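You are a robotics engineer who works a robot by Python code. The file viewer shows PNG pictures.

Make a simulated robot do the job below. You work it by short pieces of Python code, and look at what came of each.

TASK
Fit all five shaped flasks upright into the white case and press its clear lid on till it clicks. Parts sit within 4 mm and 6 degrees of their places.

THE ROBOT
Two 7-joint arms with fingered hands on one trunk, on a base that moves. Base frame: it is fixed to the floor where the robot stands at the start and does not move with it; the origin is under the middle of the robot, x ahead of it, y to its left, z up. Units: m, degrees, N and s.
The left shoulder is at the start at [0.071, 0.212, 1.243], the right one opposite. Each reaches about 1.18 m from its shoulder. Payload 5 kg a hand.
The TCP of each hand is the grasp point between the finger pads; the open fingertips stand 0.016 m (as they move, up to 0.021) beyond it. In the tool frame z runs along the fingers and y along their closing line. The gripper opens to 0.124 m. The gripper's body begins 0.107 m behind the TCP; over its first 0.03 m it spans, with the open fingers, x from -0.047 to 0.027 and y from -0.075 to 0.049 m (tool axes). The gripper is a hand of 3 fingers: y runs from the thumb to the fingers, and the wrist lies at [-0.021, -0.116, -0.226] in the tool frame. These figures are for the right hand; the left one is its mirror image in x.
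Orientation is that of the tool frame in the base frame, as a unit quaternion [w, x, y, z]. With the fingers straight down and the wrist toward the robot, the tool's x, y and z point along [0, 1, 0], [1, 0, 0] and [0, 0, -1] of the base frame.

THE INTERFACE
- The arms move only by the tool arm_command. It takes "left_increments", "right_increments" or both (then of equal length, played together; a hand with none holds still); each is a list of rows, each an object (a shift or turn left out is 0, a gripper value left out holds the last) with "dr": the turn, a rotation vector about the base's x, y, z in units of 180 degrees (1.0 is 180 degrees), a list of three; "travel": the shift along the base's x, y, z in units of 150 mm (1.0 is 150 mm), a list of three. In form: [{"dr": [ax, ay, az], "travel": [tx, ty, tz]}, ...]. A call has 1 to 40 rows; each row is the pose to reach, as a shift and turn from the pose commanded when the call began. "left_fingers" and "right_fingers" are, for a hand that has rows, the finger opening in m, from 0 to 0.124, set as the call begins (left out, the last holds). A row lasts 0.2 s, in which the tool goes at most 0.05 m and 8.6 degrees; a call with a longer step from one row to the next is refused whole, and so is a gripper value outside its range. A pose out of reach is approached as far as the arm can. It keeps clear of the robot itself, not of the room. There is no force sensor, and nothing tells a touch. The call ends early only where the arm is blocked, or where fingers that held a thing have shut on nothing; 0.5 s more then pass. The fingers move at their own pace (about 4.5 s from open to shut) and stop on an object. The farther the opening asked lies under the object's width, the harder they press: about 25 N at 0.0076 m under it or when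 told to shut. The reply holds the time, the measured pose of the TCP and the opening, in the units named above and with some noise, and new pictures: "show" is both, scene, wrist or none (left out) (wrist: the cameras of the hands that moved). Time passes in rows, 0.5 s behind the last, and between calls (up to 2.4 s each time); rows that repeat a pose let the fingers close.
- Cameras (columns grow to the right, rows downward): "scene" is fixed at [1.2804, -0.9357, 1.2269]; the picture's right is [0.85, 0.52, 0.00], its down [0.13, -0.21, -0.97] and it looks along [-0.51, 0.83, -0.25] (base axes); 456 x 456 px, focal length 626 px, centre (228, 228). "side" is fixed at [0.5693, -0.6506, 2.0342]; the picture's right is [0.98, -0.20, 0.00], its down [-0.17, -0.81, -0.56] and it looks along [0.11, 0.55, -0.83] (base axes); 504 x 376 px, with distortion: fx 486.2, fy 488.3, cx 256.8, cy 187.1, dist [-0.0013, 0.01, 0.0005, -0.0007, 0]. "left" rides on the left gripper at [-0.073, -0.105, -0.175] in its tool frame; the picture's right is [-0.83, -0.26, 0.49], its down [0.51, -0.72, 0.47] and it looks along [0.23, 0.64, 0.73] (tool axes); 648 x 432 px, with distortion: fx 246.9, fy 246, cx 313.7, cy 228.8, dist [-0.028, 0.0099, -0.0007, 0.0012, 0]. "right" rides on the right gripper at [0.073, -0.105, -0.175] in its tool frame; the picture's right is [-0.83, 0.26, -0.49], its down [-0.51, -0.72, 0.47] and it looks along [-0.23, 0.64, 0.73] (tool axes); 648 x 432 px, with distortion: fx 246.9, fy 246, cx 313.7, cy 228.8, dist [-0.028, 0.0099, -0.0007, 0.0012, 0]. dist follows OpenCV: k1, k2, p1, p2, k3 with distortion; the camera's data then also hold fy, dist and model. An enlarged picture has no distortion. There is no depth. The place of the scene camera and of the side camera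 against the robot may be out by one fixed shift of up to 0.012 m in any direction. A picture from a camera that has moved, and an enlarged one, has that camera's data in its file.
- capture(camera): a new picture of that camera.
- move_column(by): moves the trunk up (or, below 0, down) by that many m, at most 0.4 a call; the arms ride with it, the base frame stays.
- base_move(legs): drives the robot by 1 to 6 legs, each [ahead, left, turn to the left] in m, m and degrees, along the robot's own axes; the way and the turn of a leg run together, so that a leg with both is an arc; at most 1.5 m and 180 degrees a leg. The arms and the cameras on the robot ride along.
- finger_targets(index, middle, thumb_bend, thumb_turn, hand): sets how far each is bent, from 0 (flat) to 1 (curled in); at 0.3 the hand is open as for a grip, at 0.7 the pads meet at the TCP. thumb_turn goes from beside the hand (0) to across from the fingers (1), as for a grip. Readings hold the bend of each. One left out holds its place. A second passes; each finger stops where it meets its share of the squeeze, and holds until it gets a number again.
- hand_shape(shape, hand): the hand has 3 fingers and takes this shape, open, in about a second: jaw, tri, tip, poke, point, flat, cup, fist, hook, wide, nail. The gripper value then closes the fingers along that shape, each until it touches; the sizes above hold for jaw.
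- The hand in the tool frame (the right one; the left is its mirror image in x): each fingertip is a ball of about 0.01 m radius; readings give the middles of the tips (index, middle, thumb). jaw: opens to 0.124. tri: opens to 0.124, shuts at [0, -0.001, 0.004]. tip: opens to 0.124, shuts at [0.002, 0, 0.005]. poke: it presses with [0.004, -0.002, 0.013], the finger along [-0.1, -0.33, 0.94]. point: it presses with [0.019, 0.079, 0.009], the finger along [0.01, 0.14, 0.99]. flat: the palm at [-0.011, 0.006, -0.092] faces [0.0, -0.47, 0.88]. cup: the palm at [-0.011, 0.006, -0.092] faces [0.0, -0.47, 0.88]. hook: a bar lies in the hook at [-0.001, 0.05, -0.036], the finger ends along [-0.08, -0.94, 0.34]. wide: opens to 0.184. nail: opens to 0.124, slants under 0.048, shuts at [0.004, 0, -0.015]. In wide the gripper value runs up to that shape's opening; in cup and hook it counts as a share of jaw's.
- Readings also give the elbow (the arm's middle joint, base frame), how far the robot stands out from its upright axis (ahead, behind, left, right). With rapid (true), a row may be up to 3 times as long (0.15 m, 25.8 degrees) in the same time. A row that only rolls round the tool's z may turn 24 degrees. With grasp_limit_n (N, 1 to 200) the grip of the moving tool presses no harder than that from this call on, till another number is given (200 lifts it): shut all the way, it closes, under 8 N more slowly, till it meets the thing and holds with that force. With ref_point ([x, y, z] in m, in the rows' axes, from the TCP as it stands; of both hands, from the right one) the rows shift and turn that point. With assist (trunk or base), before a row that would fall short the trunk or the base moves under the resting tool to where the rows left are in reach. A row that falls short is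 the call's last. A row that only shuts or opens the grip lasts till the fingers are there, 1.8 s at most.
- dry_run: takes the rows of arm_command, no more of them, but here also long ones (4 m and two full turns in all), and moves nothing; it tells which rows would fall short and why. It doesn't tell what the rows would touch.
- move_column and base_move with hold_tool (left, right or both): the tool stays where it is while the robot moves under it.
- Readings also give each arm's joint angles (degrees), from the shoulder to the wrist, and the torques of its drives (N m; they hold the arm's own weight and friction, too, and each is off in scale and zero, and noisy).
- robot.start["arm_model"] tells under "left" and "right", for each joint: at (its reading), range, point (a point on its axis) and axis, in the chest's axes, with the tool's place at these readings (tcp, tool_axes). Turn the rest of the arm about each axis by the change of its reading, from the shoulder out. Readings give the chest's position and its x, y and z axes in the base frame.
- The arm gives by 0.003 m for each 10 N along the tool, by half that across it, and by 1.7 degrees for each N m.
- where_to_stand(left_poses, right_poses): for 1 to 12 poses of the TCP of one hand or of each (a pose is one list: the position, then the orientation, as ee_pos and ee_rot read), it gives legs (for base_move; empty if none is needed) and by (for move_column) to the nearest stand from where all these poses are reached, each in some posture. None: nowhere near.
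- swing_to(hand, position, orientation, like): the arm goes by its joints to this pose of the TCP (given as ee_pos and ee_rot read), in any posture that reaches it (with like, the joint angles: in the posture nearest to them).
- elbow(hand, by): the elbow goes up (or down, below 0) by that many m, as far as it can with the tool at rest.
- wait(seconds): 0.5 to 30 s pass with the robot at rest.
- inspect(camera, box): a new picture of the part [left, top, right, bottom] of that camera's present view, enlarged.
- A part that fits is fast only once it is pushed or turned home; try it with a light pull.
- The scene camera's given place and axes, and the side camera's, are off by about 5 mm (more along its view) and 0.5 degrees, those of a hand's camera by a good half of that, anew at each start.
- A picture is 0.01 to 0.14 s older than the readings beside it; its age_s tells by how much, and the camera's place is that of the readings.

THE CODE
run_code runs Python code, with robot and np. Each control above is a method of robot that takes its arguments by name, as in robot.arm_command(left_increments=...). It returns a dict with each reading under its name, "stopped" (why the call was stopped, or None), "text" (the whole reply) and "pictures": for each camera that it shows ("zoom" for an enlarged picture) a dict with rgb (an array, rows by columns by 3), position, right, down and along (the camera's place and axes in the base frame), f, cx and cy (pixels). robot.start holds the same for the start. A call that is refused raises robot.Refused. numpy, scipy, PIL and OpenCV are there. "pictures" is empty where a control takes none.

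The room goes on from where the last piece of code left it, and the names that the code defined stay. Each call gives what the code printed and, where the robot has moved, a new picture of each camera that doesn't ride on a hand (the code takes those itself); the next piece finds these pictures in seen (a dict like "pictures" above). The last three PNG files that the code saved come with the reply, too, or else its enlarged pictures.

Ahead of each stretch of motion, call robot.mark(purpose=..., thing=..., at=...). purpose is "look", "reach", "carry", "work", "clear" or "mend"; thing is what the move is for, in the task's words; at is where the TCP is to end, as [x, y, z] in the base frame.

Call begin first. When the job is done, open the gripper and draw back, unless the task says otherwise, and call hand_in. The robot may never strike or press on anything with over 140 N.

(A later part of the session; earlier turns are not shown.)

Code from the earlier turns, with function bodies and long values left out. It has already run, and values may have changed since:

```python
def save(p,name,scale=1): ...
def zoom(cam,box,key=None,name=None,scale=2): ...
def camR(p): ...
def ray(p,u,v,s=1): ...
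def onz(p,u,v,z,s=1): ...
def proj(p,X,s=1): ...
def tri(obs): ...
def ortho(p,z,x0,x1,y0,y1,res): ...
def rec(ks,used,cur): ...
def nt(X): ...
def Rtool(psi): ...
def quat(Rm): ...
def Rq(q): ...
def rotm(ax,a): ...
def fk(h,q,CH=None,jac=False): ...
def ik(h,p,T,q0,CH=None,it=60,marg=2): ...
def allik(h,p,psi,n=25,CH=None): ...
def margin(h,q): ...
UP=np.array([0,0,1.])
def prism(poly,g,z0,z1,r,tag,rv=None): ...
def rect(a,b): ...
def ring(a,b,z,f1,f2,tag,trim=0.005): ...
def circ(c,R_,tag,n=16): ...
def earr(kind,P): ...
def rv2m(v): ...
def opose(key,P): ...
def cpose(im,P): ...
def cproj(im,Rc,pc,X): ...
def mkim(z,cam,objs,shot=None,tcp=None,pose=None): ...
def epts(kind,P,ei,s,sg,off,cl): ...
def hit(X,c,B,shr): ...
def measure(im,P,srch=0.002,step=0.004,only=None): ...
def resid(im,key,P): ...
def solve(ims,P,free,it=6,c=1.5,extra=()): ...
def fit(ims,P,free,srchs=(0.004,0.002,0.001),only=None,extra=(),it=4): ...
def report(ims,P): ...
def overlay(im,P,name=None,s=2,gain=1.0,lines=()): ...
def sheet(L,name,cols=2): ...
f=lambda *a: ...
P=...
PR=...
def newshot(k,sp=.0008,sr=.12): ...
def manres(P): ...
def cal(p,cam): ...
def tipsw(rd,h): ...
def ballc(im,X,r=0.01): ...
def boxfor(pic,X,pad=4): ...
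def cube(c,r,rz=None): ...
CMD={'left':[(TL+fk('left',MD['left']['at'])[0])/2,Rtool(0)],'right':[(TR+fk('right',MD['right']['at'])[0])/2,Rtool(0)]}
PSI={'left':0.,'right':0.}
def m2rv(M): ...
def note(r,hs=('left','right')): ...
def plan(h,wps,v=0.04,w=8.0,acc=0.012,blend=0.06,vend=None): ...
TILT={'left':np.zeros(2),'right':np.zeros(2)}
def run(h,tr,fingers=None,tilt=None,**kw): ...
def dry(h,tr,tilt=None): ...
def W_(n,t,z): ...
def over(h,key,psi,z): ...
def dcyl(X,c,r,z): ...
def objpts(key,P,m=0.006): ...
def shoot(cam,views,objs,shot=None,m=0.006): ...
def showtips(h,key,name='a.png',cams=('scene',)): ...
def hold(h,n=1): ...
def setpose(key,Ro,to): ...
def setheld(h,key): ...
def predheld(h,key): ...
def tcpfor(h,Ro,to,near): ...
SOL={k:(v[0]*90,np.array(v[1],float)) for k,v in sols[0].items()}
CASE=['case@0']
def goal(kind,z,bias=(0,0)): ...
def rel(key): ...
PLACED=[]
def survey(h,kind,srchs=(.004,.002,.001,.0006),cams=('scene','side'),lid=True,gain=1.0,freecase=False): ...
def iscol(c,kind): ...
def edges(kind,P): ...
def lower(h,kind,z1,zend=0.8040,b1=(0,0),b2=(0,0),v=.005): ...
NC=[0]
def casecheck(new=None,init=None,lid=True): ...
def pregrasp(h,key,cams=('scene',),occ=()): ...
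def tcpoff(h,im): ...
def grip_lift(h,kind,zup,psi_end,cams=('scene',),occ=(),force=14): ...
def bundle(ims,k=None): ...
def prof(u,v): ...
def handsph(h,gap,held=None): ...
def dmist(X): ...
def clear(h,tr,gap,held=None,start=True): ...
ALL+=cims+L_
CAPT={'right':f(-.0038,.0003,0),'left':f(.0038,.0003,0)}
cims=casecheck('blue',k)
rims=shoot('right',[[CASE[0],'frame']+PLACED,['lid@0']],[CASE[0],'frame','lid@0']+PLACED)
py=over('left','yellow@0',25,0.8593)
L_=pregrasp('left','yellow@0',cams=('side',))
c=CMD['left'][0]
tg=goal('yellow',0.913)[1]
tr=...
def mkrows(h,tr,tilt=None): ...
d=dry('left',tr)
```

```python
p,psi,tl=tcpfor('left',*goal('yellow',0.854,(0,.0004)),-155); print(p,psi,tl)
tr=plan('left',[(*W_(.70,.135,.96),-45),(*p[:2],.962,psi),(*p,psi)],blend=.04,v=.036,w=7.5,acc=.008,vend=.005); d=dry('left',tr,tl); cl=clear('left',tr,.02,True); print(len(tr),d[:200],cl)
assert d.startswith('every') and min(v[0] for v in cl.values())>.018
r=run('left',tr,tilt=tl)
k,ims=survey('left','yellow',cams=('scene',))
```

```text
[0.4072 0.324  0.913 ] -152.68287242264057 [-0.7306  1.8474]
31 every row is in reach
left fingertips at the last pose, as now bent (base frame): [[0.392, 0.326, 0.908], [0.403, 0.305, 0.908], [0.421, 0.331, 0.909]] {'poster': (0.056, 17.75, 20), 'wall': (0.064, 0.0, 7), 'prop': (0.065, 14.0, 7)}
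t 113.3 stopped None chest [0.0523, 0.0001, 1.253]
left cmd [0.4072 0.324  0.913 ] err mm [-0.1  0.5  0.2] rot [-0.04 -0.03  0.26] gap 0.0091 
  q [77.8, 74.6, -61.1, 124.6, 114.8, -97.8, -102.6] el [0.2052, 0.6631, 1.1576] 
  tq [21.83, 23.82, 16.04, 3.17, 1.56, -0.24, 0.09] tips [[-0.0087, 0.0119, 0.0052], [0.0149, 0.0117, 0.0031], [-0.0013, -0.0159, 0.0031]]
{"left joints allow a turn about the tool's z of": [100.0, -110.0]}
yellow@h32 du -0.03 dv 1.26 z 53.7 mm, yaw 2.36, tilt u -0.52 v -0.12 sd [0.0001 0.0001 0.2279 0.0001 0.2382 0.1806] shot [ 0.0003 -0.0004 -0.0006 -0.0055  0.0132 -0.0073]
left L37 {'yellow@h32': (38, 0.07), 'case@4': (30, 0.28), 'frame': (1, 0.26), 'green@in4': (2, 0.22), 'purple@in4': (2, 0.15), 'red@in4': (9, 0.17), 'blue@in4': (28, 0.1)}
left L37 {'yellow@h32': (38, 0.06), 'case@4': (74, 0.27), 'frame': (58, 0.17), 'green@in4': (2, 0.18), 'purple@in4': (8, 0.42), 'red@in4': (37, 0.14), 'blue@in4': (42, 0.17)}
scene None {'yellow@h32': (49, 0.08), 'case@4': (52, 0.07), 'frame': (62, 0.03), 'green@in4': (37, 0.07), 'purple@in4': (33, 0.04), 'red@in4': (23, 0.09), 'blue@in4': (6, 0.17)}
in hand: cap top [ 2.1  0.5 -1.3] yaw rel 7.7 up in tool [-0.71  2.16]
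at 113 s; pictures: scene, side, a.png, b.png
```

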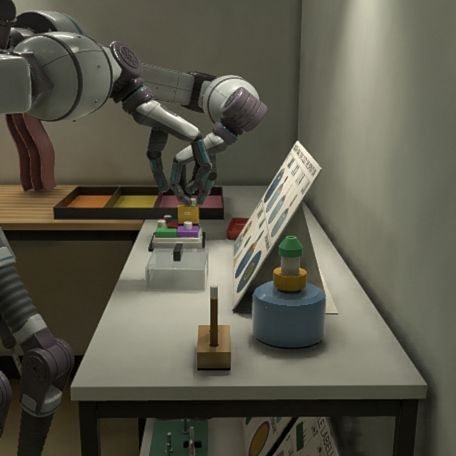

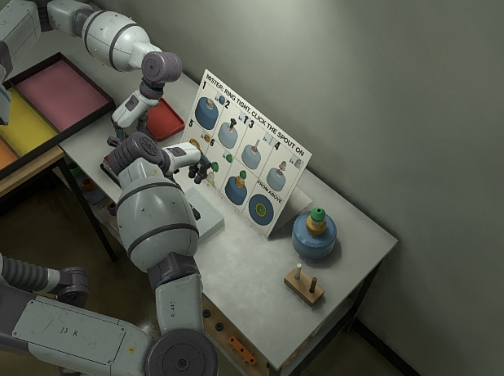

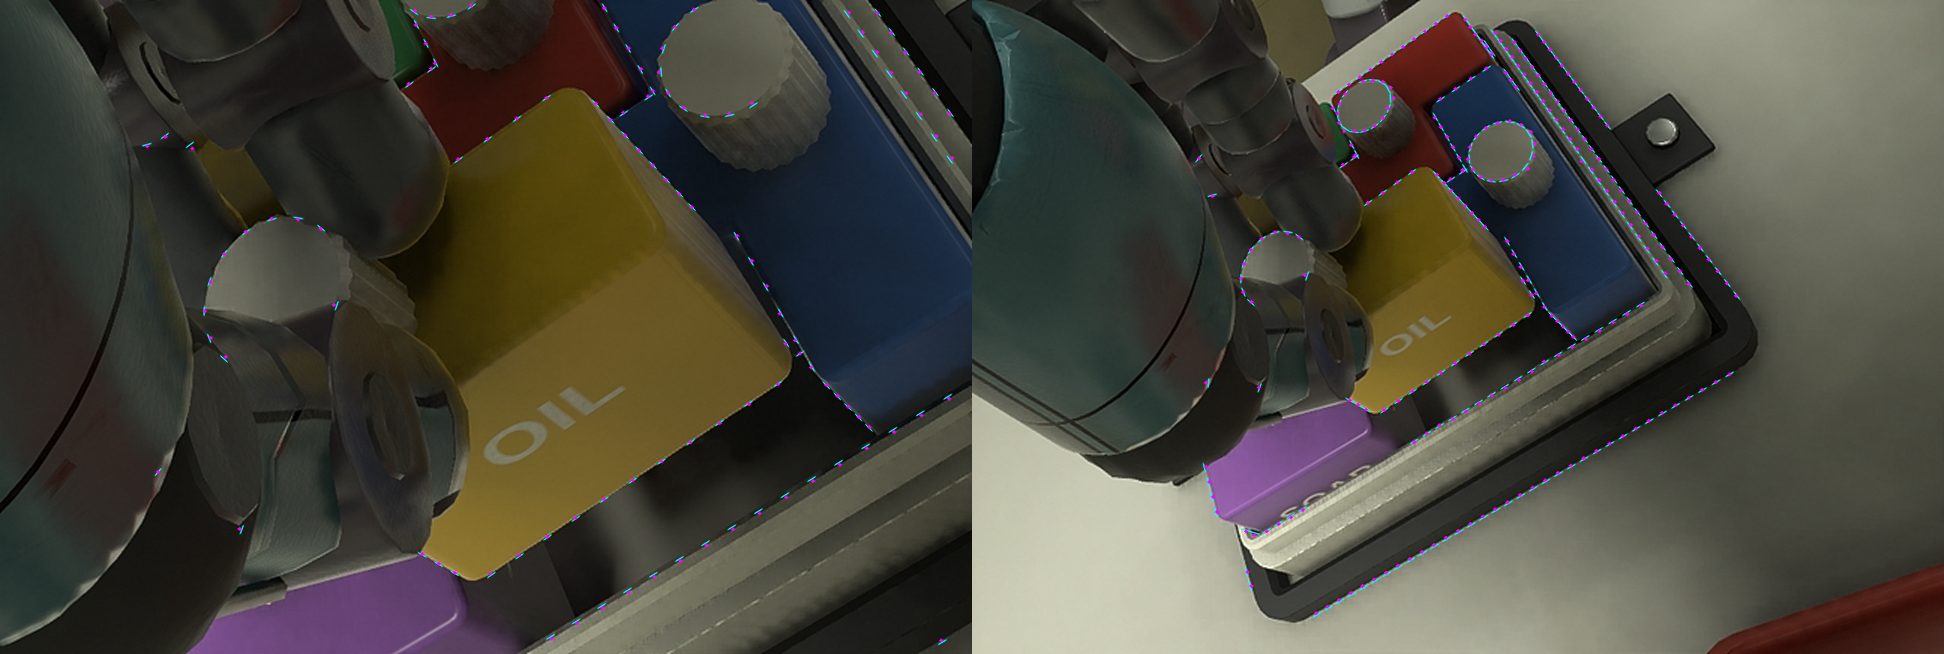

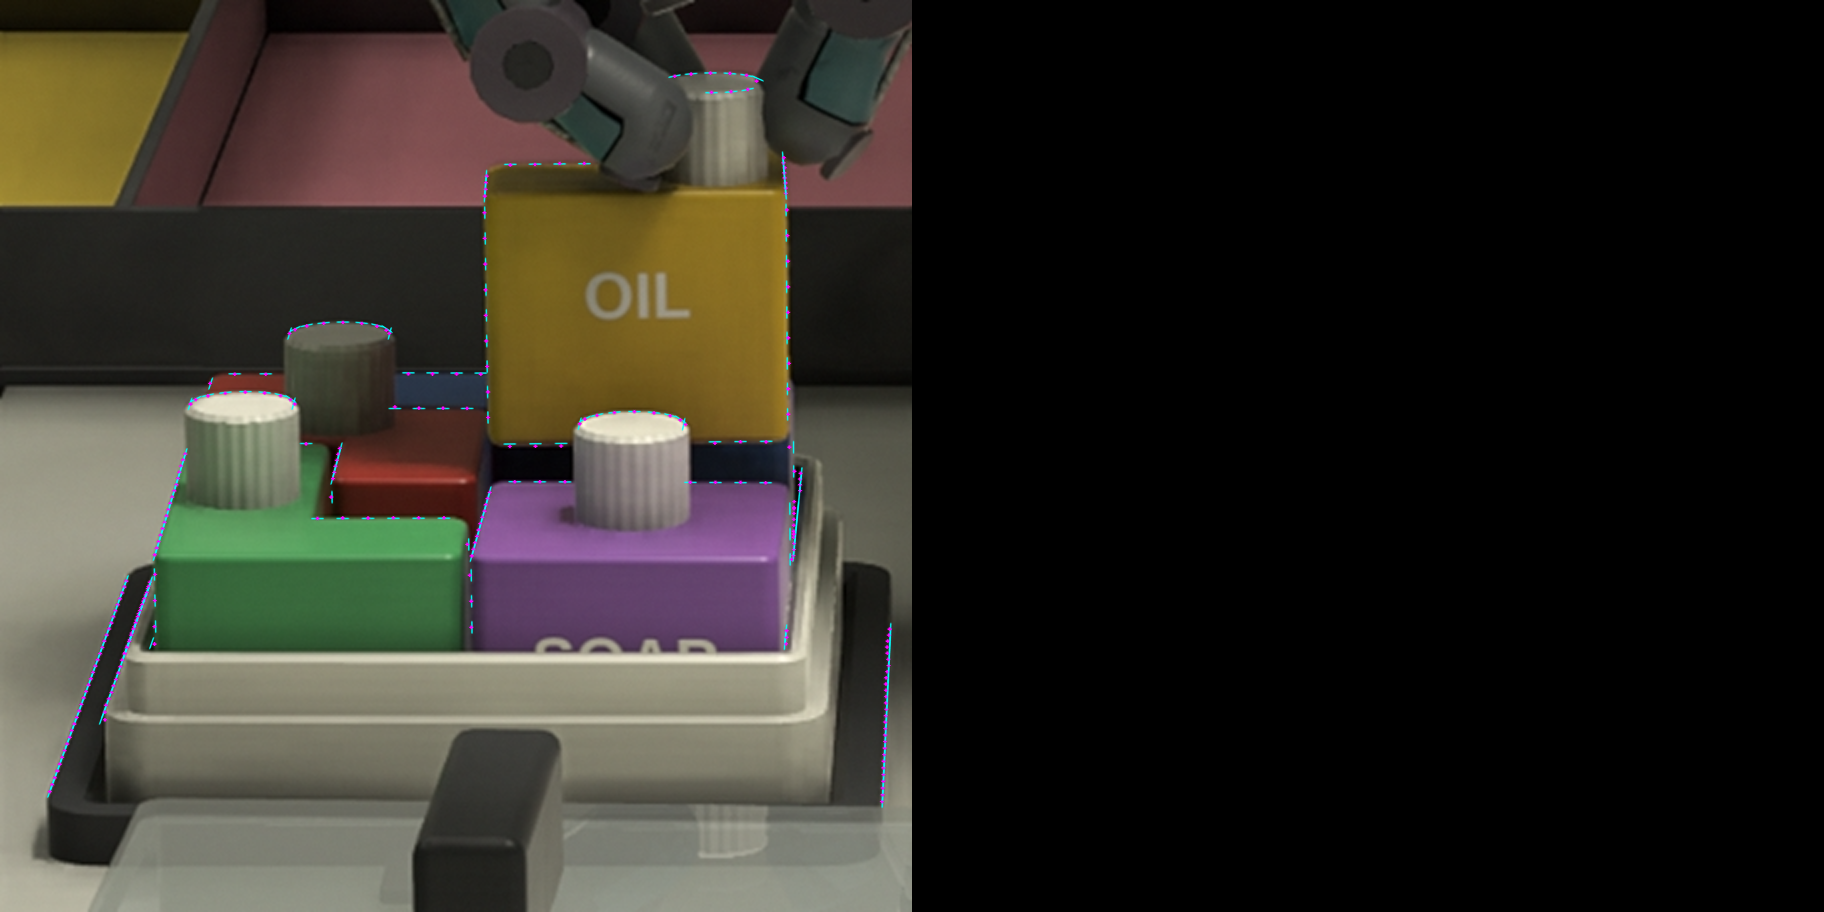

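```python
def other(cam,k,ims,extra=('lid@0',)):
    st=[CASE[0],'frame']+PLACED+list(extra)
    o=shoot(cam,[[k,CASE[0],'frame']]+[[e] for e in extra],[k]+st); sh=o[0]['shot']
    fit(o,P,[sh],(.003,.0015,.0006),only=st); fit(ims+o,P,[k,sh,ims[0]['shot']],(.001,.0006)); print(rel(k)); return o
o=other('right',k,ims); PR['case@4']=(P['case@4'].copy(),f(.001,.001,.5))
bundle(ims+o,k); setheld('left',k); print(P['case@4']-P['case@3'])
overlay(o[0],P,'a.png',1.6)
```

```text
yellow@h32 du 0.02 dv 1.13 z 53.7 mm, yaw 2.33, tilt u -0.49 v -0.18
left L37 {'yellow@h32': (37, 0.05), 'case@4': (33, 0.19), 'frame': (1, 0.16), 'green@in4': (3, 0.39), 'purple@in4': (2, 0.28), 'red@in4': (6, 0.17), 'blue@in4': (28, 0.1)}
left L37 {'yellow@h32': (38, 0.05), 'case@4': (82, 0.17), 'frame': (58, 0.14), 'green@in4': (2, 0.31), 'purple@in4': (10, 0.32), 'red@in4': (35, 0.13), 'blue@in4': (41, 0.14)}
scene None {'yellow@h32': (49, 0.07), 'case@4': (51, 0.09), 'frame': (62, 0.03), 'green@in4': (37, 0.06), 'purple@in4': (33, 0.04), 'red@in4': (23, 0.07), 'blue@in4': (6, 0.15)}
right R38 {'yellow@h32': (55, 0.09), 'case@4': (41, 0.08), 'frame': (28, 0.09), 'green@in4': (38, 0.08), 'purple@in4': (38, 0.08), 'red@in4': (14, 0.05), 'lid@0': (53, 0.21)}
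right R38 {'lid@0': (152, 0.05)}
green@in4 du -0.36 dv 0.69 z 4.2 mm, yaw 0.94, tilt u 0.00 v 0.00
purple@in4 du 0.53 dv -0.06 z 4.2 mm, yaw -0.70, tilt u 0.00 v 0.00
red@in4 du -0.77 dv -0.02 z 4.2 mm, yaw 0.53, tilt u 0.00 v 0.00
blue@in4 du -0.82 dv 0.64 z 4.2 mm, yaw -0.31, tilt u 0.00 v 0.00
yellow@h32 du -0.03 dv 0.97 z 53.7 mm, yaw 2.33, tilt u -0.40 v -0.23
in hand: cap top [ 2.5  0.6 -1.3] yaw rel 7.65 up in tool [-0.57  2.25]
[ 0.0003 -0.0002 -0.0468]
at 113 s; pictures: a.png
```

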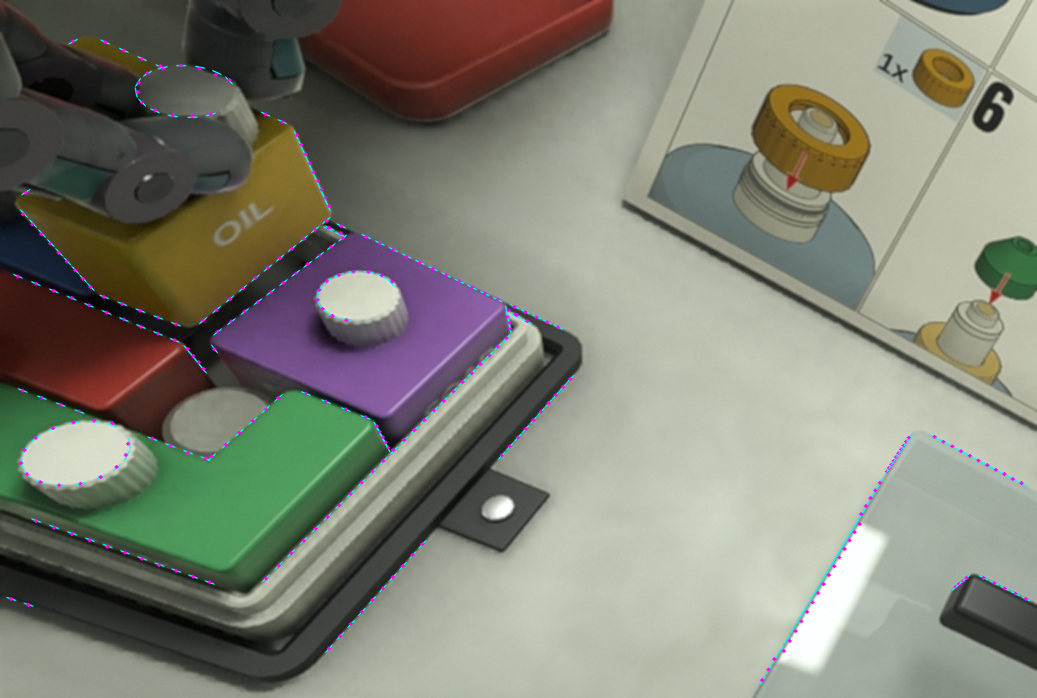

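```python
SOL['yellow']=(179.7,SOL['yellow'][1])
p,psi,tl=tcpfor('left',*goal('yellow',0.8497,(-.0003,.00025)),-155)
r=run('left',plan('left',[(*p,psi)],v=.004,w=1.2,acc=.003),tilt=tl)
k,ims=survey('left','yellow',cams=('scene',),srchs=(.003,.002,.001)); o=other('right',k,ims); setheld('left',k)
```

```text
t 114.4 stopped None chest [0.0521, 0.0001, 1.2534]
left cmd [0.4079 0.3231 0.9089] err mm [0.2 0.5 0.4] rot [ 0.29 -0.15  0.06] gap 0.0091 
  q [79.1, 73.5, -63.0, 124.3, 113.8, -99.2, -104.0] el [0.2119, 0.661, 1.1519] 
  tq [22.05, 22.2, 16.53, 2.7, 1.57, -0.52, 0.06] tips [[-0.0087, 0.0119, 0.0052], [0.0149, 0.0117, 0.0031], [-0.0013, -0.0159, 0.0031]]
{"left joints allow a turn about the tool's z of": [90.0, -110.0]}
yellow@h33 du -0.13 dv 0.97 z 49.3 mm, yaw -0.57, tilt u 0.29 v -0.26 sd [0.0001 0.0001 0.1821 0.0001 0.2322 0.1864] shot [ 0.0008 -0.0006  0.0011  0.0498  0.0995 -0.0562]
left L39 {'yellow@h33': (36, 0.08), 'case@4': (30, 0.18), 'frame': (2, 0.16), 'green@in4': (1, 0.41), 'purple@in4': (2, 0.45), 'red@in4': (4, 0.17), 'blue@in4': (33, 0.06)}
left L39 {'yellow@h33': (38, 0.06), 'case@4': (77, 0.16), 'frame': (58, 0.16), 'green@in4': (1, 0.11), 'purple@in4': (8, 0.14), 'red@in4': (32, 0.09), 'blue@in4': (59, 0.16)}
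scene None {'yellow@h33': (51, 0.09), 'case@4': (51, 0.1), 'frame': (62, 0.02), 'green@in4': (37, 0.06), 'purple@in4': (32, 0.05), 'red@in4': (23, 0.06), 'blue@in4': (4, 0.09)}
in hand: cap top [ 2.1  0.7 -1. ] yaw rel 7.08 up in tool [-0.25  2.46]
yellow@h33 du -0.17 dv 0.83 z 49.2 mm, yaw -0.45, tilt u 0.14 v -0.30
in hand: cap top [ 2.1  0.8 -0.8] yaw rel 7.19 up in tool [-0.39  2.53]
at 114 s; pictures: scene, side, a.png, b.png
```

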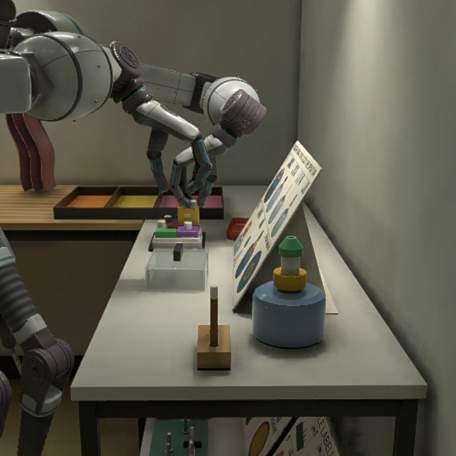

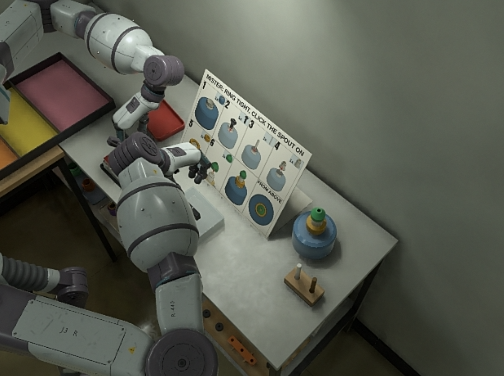

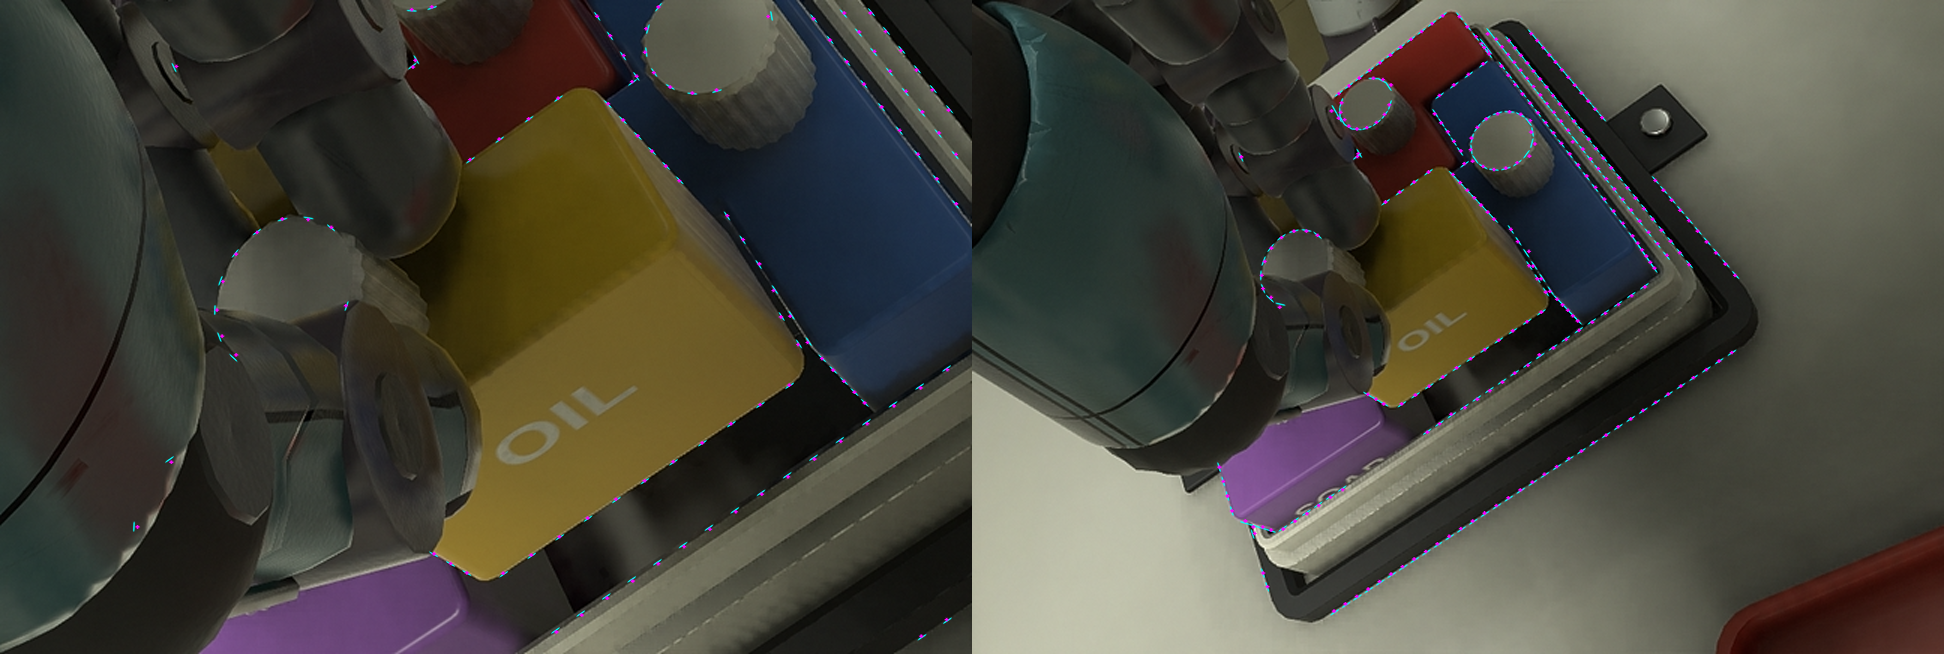

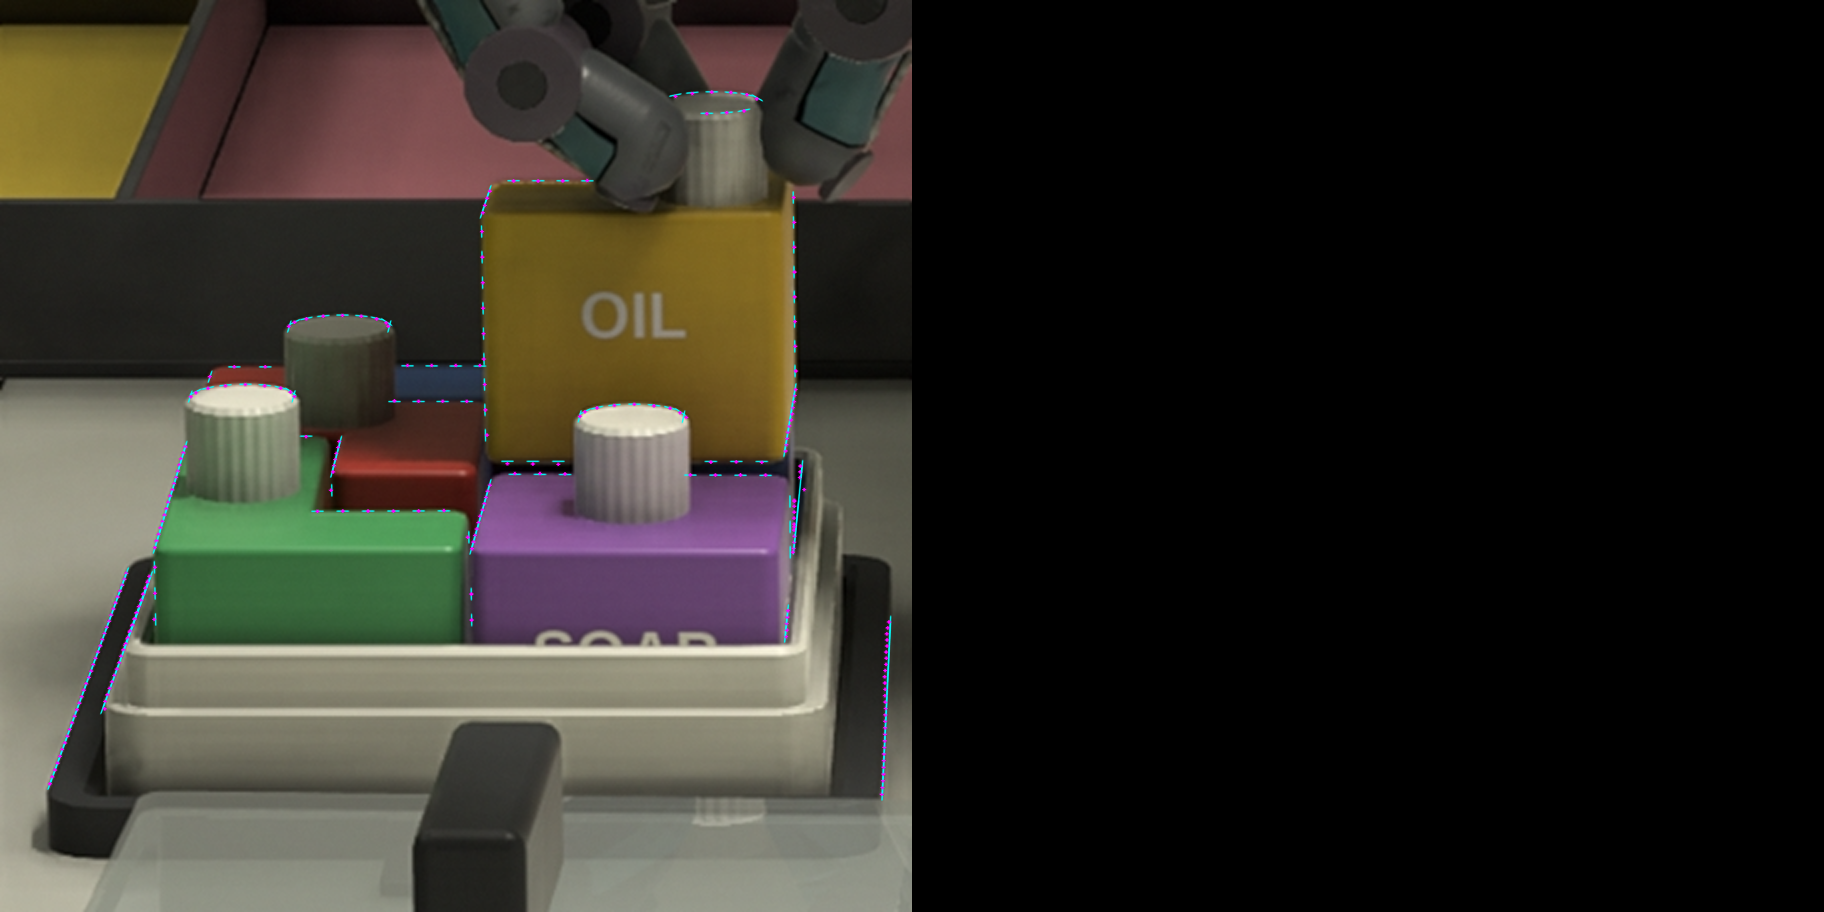

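```python
r=lower('left','yellow',0.8480,0.8345,b1=(-.0003,.0004),b2=(-.0003,.0003))
k,ims=survey('left','yellow',cams=('scene',),srchs=(.003,.002,.001)); o=other('right',k,ims); setheld('left',k)
def reln(key):
    Rg,tg=goal(key.split('@')[0],0); Ro,to=opose(key,P); Rc,_=opose(CASE[0],P); return Rc.T@(to-tg),m2rv(Ro@Rg.T)
d_,a_=reln(k)
assert abs(d_[2]-.8345)<.0012 and np.abs(a_).max()<2 and np.abs(d_[:2]).max()<.0015
r=lower('left','yellow',0.8325,0.8041,b1=(-.0003,.0003),b2=(-.0002,.0003))
k,ims=survey('left','yellow',cams=('scene',),srchs=(.003,.002,.001)); o=other('right',k,ims); overlay(o[0],P,'b.png',1.6)
```

```text
t 116.1 stopped None chest [0.052, 0.0001, 1.2534]
left cmd [0.4083 0.3228 0.8941] err mm [-1.7 -0.9 -0.4] rot [0.12 0.23 0.18] gap 0.0091 
  q [77.8, 73.1, -63.5, 123.5, 112.9, -98.2, -104.6] el [0.2152, 0.6598, 1.1482] 
  tq [22.59, 22.89, 16.39, 3.4, 1.55, -0.41, 0.28] tips [[-0.0087, 0.0119, 0.0052], [0.0149, 0.0117, 0.0031], [-0.0013, -0.0159, 0.0031]]
{"left joints allow a turn about the tool's z of": [90.0, -110.0]}
yellow@h34 du -0.84 dv -0.32 z 34.8 mm, yaw -0.04, tilt u 0.23 v 0.24 sd [0.0001 0.0001 0.192  0.0001 0.2444 0.2046] shot [ 0.0013  0.0004  0.0009  0.1122  0.0775 -0.0101]
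left L41 {'yellow@h34': (33, 0.03), 'case@4': (32, 0.2), 'frame': (6, 0.09), 'green@in4': (1, 0.22), 'purple@in4': (1, 0.53), 'blue@in4': (36, 0.06)}
left L41 {'yellow@h34': (35, 0.05), 'case@4': (77, 0.15), 'frame': (58, 0.11), 'purple@in4': (8, 0.26), 'red@in4': (29, 0.1), 'blue@in4': (64, 0.11)}
scene None {'yellow@h34': (30, 0.07), 'case@4': (51, 0.09), 'frame': (62, 0.03), 'green@in4': (37, 0.07), 'purple@in4': (34, 0.06), 'red@in4': (23, 0.08), 'blue@in4': (3, 0.04)}
in hand: cap top [ 3.   1.  -1.2] yaw rel 7.15 up in tool [-0.2   2.26]
yellow@h34 du -0.89 dv -0.36 z 34.7 mm, yaw -0.06, tilt u 0.23 v 0.22
in hand: cap top [ 3.1  1.  -1.1] yaw rel 7.13 up in tool [-0.2   2.28]
t 118.3 stopped None chest [0.052, 0.0001, 1.2535]
left cmd [0.4082 0.3238 0.8634] err mm [-1.1 -0.2  0.8] rot [-0.31  0.18  0.13] gap 0.0091 
  q [75.3, 72.7, -64.4, 122.3, 110.2, -96.1, -106.9] el [0.2104, 0.6592, 1.1411] 
  tq [21.32, 23.89, 15.65, 3.17, 1.1, -0.27, 0.11] tips [[-0.0087, 0.0119, 0.0052], [0.0149, 0.0117, 0.0031], [-0.0013, -0.0159, 0.0031]]
{"left joints allow a turn about the tool's z of": [90.0, -120.0]}
yellow@h35 du -1.22 dv -1.17 z 4.4 mm, yaw 1.78, tilt u -2.28 v 1.12 sd [0.0004 0.0006 0.4818 0.0002 0.7525 0.4419] shot [ 0.0016  0.      0.001   0.0836 -0.0016 -0.0215]
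left L43 {'yellow@h35': (17, 0.1), 'case@4': (27, 0.11), 'frame': (11, 0.15), 'red@in4': (2, 0.27), 'blue@in4': (13, 0.08)}
left L43 {'yellow@h35': (17, 0.17), 'case@4': (75, 0.12), 'frame': (58, 0.12), 'green@in4': (2, 0.68), 'purple@in4': (6, 0.3), 'red@in4': (23, 0.1), 'blue@in4': (58, 0.13)}
scene None {'yellow@h35': (22, 0.12), 'case@4': (50, 0.09), 'frame': (62, 0.02), 'green@in4': (37, 0.05), 'purple@in4': (33, 0.05), 'red@in4': (23, 0.09), 'blue@in4': (12, 0.09)}
in hand: cap top [ 2.1  1.1 -1.4] yaw rel 8.91 up in tool [-2.61  1.5 ]
yellow@h35 du -1.07 dv -0.75 z 4.3 mm, yaw 1.57, tilt u -1.67 v 0.91
at 118 s; pictures: scene, side, a.png, b.png
```

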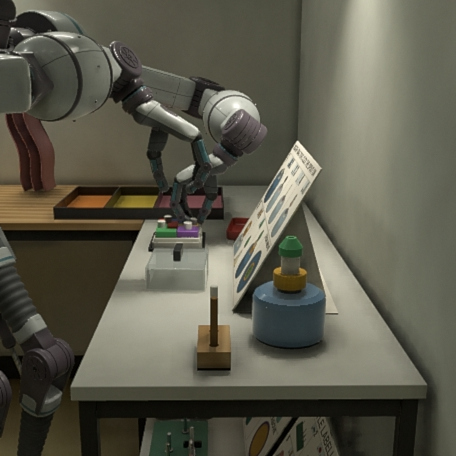

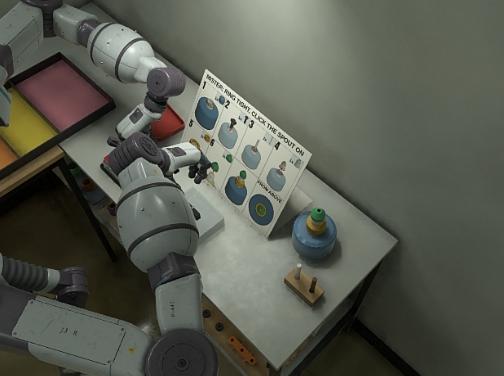

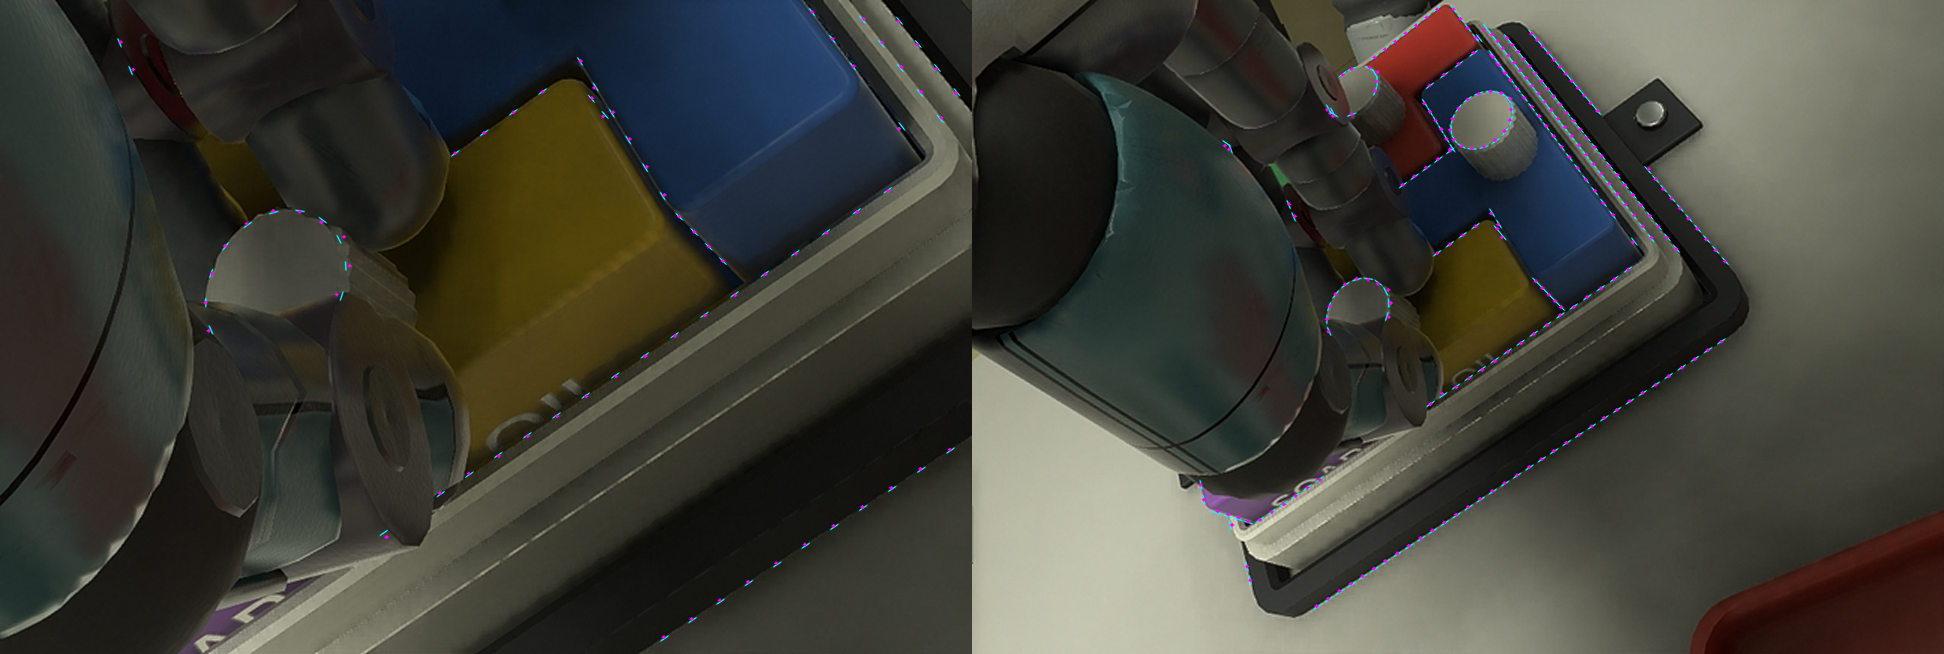

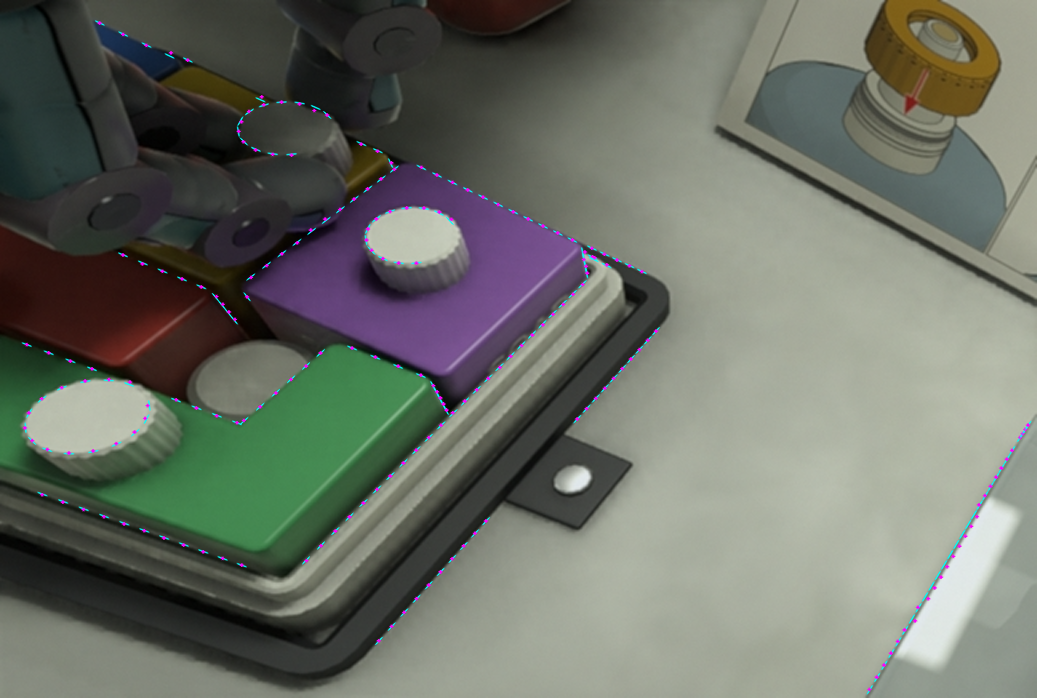

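```python
SOL['yellow']=(180,SOL['yellow'][1])
c=CMD['left'][0]; pk=W_(.60,.23,.98)
tr=plan('left',[(*(c+UP*.07),PSI['left']),(*pk,-70)],blend=.04,v=.04,acc=.01); d=dry('left',tr,(0,0)); cl=clear('left',tr,.03); print(len(tr),d[:100],cl)
assert d.startswith('every')
robot.mark(purpose='clear',thing='yellow flask',at=pk.tolist())
r=run('left',hold('left'),fingers=0.028)
r=run('left',tr,tilt=(0,0))
def casecheck2(new=None,init=None,cams=('scene',),hands=('left','right'),extra=('lid@0',)):
    NC[0]+=1; ck='case@%d'%NC[0]; P[ck]=P[CASE[0]].copy(); PR[ck]=(P[ck].copy(),f(.001,.001,.6)); ks=[]
    for o in PLACED: n_=o.split('@')[0]+'@in%d'%NC[0]; P[n_]=P[o].copy(); ks.append(n_)
    if new: n_=new+'@in%d'%NC[0]; P[n_]=init.copy(); ks.append(n_)
    ims=[]; objs=[ck,'frame']+ks+list(extra); shs=[]
    for cam in cams: ims+=shoot(cam,[[ck,'frame']+ks],objs,m=.002)
    for h in hands:
        o=shoot(h,[[ck,'frame']+ks]+[[e] for e in extra],objs,m=.004); shs.append(o[0]['shot']); fit(o,P,shs[-1:],(.003,.0015,.0008)); ims+=o
    sd=fit(ims,P,[ck]+ks+shs,(.001,.0006))
    d=P[ck]-P[CASE[0]]; print('case moved',np.round(nt(f(d[0],d[1],0))[:2]*1000,2),round(d[2],2),P[ck],sd[ck]); CASE[0]=ck; PLACED[:]=ks
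    bundle(ims); return ims
Rg,tg=goal('yellow',0,(-.0003,.0005))
cims=casecheck2('yellow',f(tg[0],tg[1],P[CASE[0]][2]+180))
sheet([overlay(im,P,s=1.5) for im in (cims[1],cims[3])],'a.png'); overlay(cims[0],P,'b.png')
```

```text
16 every row is in reach
left fingertips at the last pose, as now bent (base frame): [[0.378, 0.502, 0. {'poster': (0.069, 0.0, 15), 'prop': (0.068, 0.0, 15)}
t 119.7 stopped None chest [0.052, 0.0001, 1.2534]
left cmd [0.4082 0.3238 0.8634] err mm [-1.1 -0.2  0.4] rot [-0.31  0.18  0.13] gap 0.0309 
  q [75.3, 72.7, -64.4, 122.3, 110.2, -96.1, -106.9] el [0.2104, 0.6592, 1.1411] 
  tq [22.08, 25.06, 15.36, 4.8, 1.52, -0.37, 0.04] tips [[-0.0092, 0.0258, 0.0054], [0.0157, 0.0248, 0.0034], [0.0001, -0.0251, 0.0035]]
{"left joints allow a turn about the tool's z of": [90.0, -120.0]}
t 123.4 stopped None chest [0.0519, 0.0002, 1.2532]
left cmd [0.3825 0.5164 0.98  ] err mm [-1.1 -2.  -1. ] rot [-0.09 -0.13 -0.08] gap 0.0304 
  q [78.1, 114.6, -69.4, 121.6, 134.8, -56.2, -80.0] el [-0.0509, 0.6611, 1.3589] 
  tq [3.84, 30.82, 16.39, -2.13, 1.41, -0.03, 0.12] tips [[-0.0079, 0.0236, 0.0054], [0.0157, 0.0248, 0.0034], [0.0001, -0.0251, 0.0035]]
{"left joints allow a turn about the tool's z of": [100.0, -80.0]}
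case moved [-0.13  0.01] 0.11 [ 0.3759  0.2994 32.7487] [0.0001 0.0001 0.0774]
scene None {'case@5': (53, 0.04), 'frame': (62, 0.02), 'green@in5': (37, 0.05), 'purple@in5': (32, 0.05), 'red@in5': (23, 0.05), 'blue@in5': (23, 0.08), 'yellow@in5': (19, 0.03), 'lid@0': (65, 0.05)}
left L45 {'case@5': (49, 0.16), 'frame': (64, 0.04), 'green@in5': (35, 0.04), 'purple@in5': (35, 0.05), 'red@in5': (40, 0.05), 'blue@in5': (51, 0.08), 'yellow@in5': (38, 0.11), 'lid@0': (26, 0.19)}
left L45 {'green@in5': (5, 0.04), 'purple@in5': (20, 0.06), 'lid@0': (153, 0.04)}
right R46 {'case@5': (39, 0.13), 'frame': (28, 0.02), 'green@in5': (38, 0.06), 'purple@in5': (40, 0.08), 'red@in5': (14, 0.05), 'blue@in5': (14, 0.07), 'yellow@in5': (32, 0.1), 'lid@0': (31, 0.14)}
right R46 {'lid@0': (151, 0.04)}
green@in5 du -0.23 dv 0.63 z 4.2 mm, yaw 0.74, tilt u 0.00 v 0.00
purple@in5 du 0.58 dv -0.24 z 4.2 mm, yaw -0.91, tilt u 0.00 v 0.00
red@in5 du -0.51 dv -0.29 z 4.2 mm, yaw 0.43, tilt u 0.00 v 0.00
blue@in5 du -0.55 dv 0.09 z 4.2 mm, yaw 0.02, tilt u 0.00 v 0.00
yellow@in5 du -0.17 dv 0.68 z 4.2 mm, yaw -0.16, tilt u 0.00 v 0.00
at 123 s; pictures: scene, side, a.png, b.png
```

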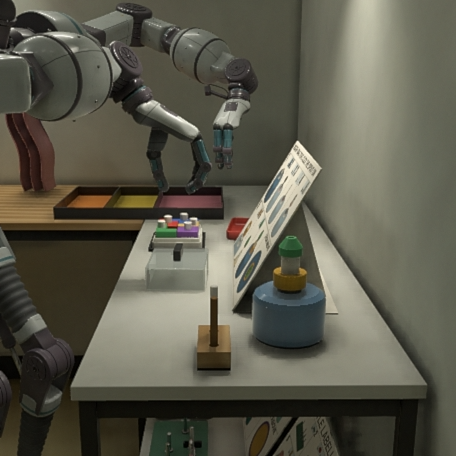

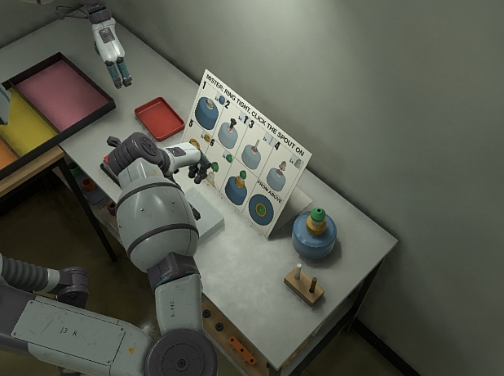

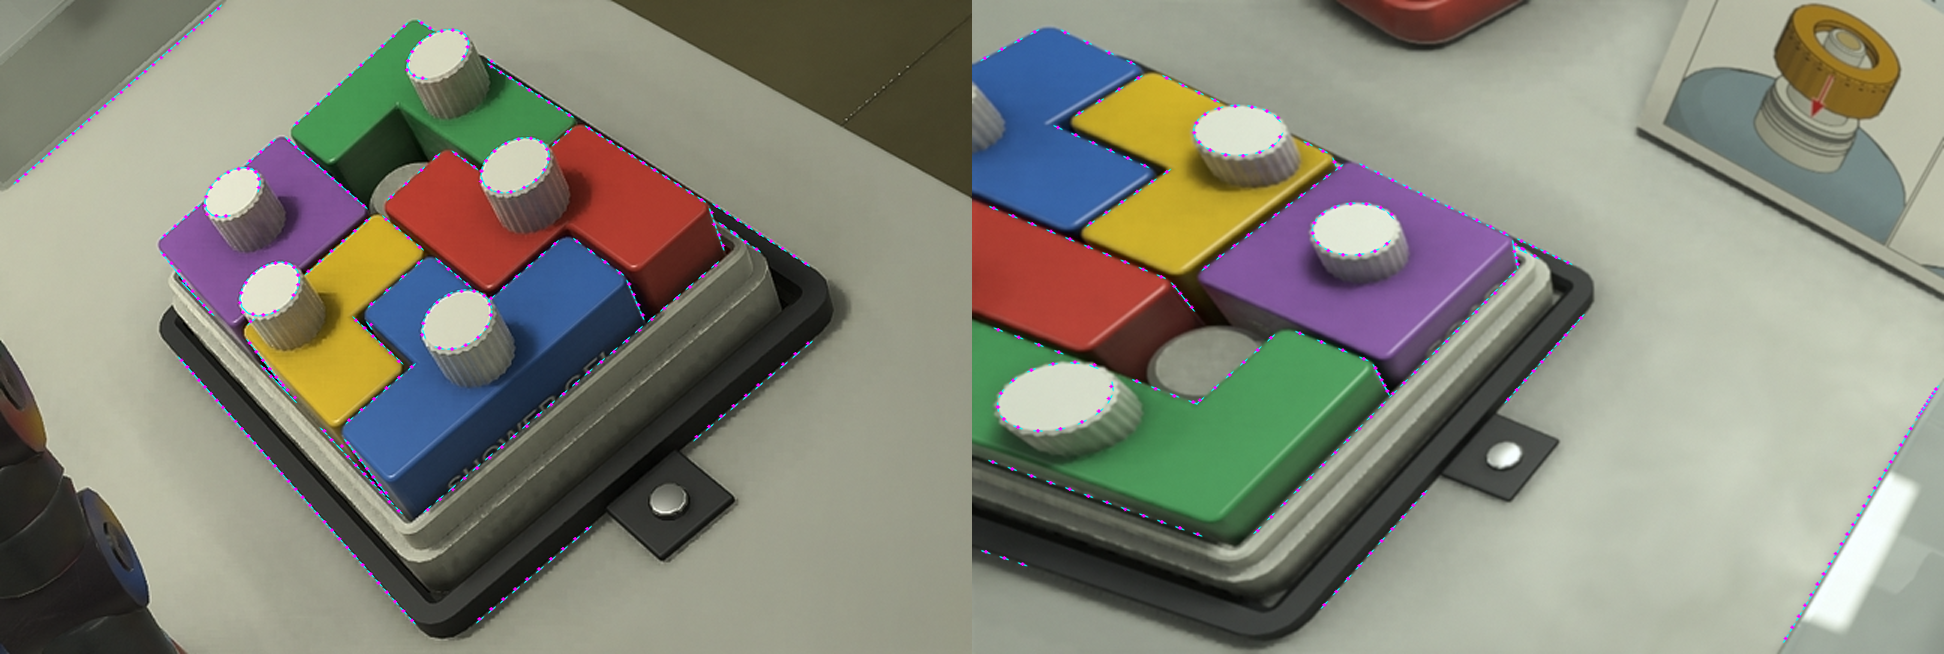

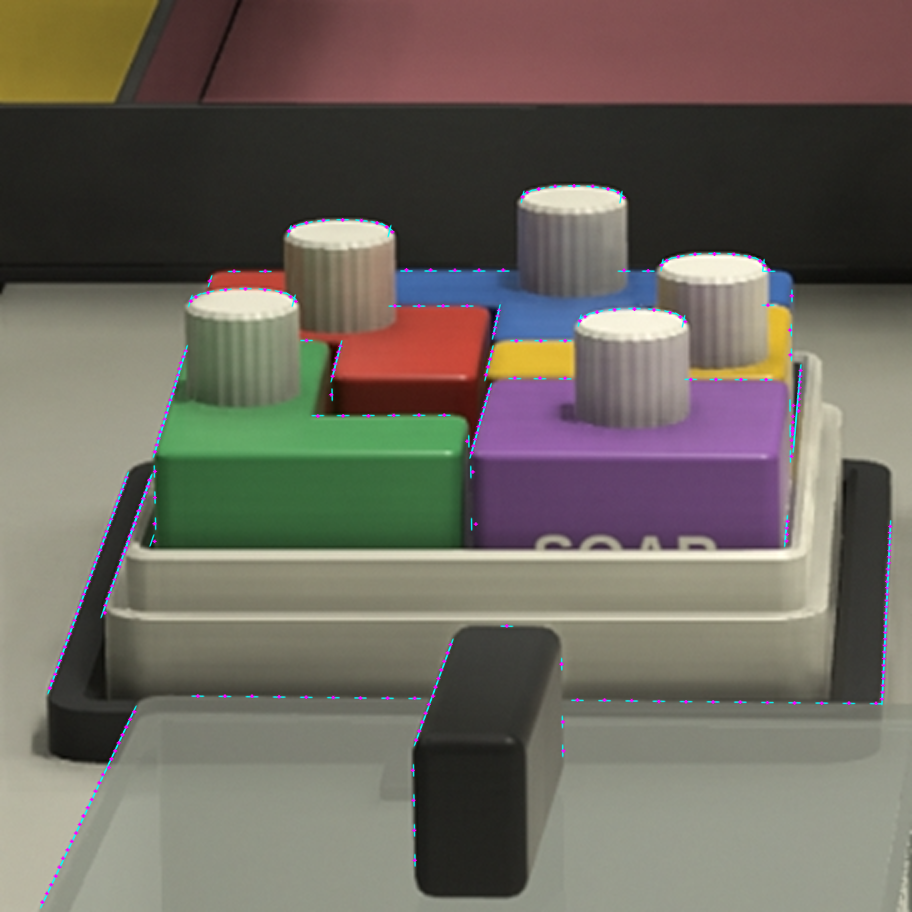

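```python
CAPT['right']=f(-.002,0,0); LY=P['lid@0'][2]; off=tcpoff('right',cims[3]); print(off,P['lid@0'],P['ld'])
pl_=over('right','lid@0',LY,0.8622)-off
tr=plan('right',[(*pl_,LY)],v=.03,acc=.008,vend=.004); d=dry('right',tr); print(len(tr),d[:100]); assert d.startswith('every')
robot.mark(purpose='reach',thing='clear lid',at=pl_.tolist())
r=run('right',tr)
L_=pregrasp('right','lid@0'); e=CMD['right'][0]+tcpoff('right',L_[0])-over('right','lid@0',LY,0.8622); print(e)
```

```text
[-0.0001  0.0011 -0.0002] [ 0.5388  0.0755 30.4685] [0.0593 0.0725 0.0464 0.0079 0.0299 0.0242 0.0031 0.0043]
10 every row is in reach
right fingertips at the last pose, as now bent (base frame): [[0.556, 0.096, 0
t 125.8 stopped None chest [0.0519, 0.0001, 1.2535]
right cmd [0.5379 0.0761 0.8624] err mm [-0.5  0.2  1.6] rot [-0.11 -0.2   0.2 ] gap 0.0343 
  q [100.2, 32.9, -95.8, 129.4, 34.4, -74.5, 72.6] el [0.4722, -0.4388, 1.1187] 
  tq [35.46, 1.17, 15.81, 2.94, -1.04, 0.38, -0.27] tips [[0.0084, 0.026, 0.0051], [-0.0161, 0.0277, 0.0053], [-0.0004, -0.0281, 0.0036]]
{"right joints allow a turn about the tool's z of": [100.0, -240.0]}
right R47 {'lid@0': (119, 0.05)}
scene None {'lid@0': (143, 0.06)}
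shot [-0.0006  0.0003 -0.0001 -0.01    0.0282  0.0037]
camera in commanded tool frame [  76.2 -107.  -175.9] cmd tcp in cam [  4.8  45.3 214.8]
[0.0003 0.0009 0.0005]
at 126 s; pictures: scene, side, a.png
```

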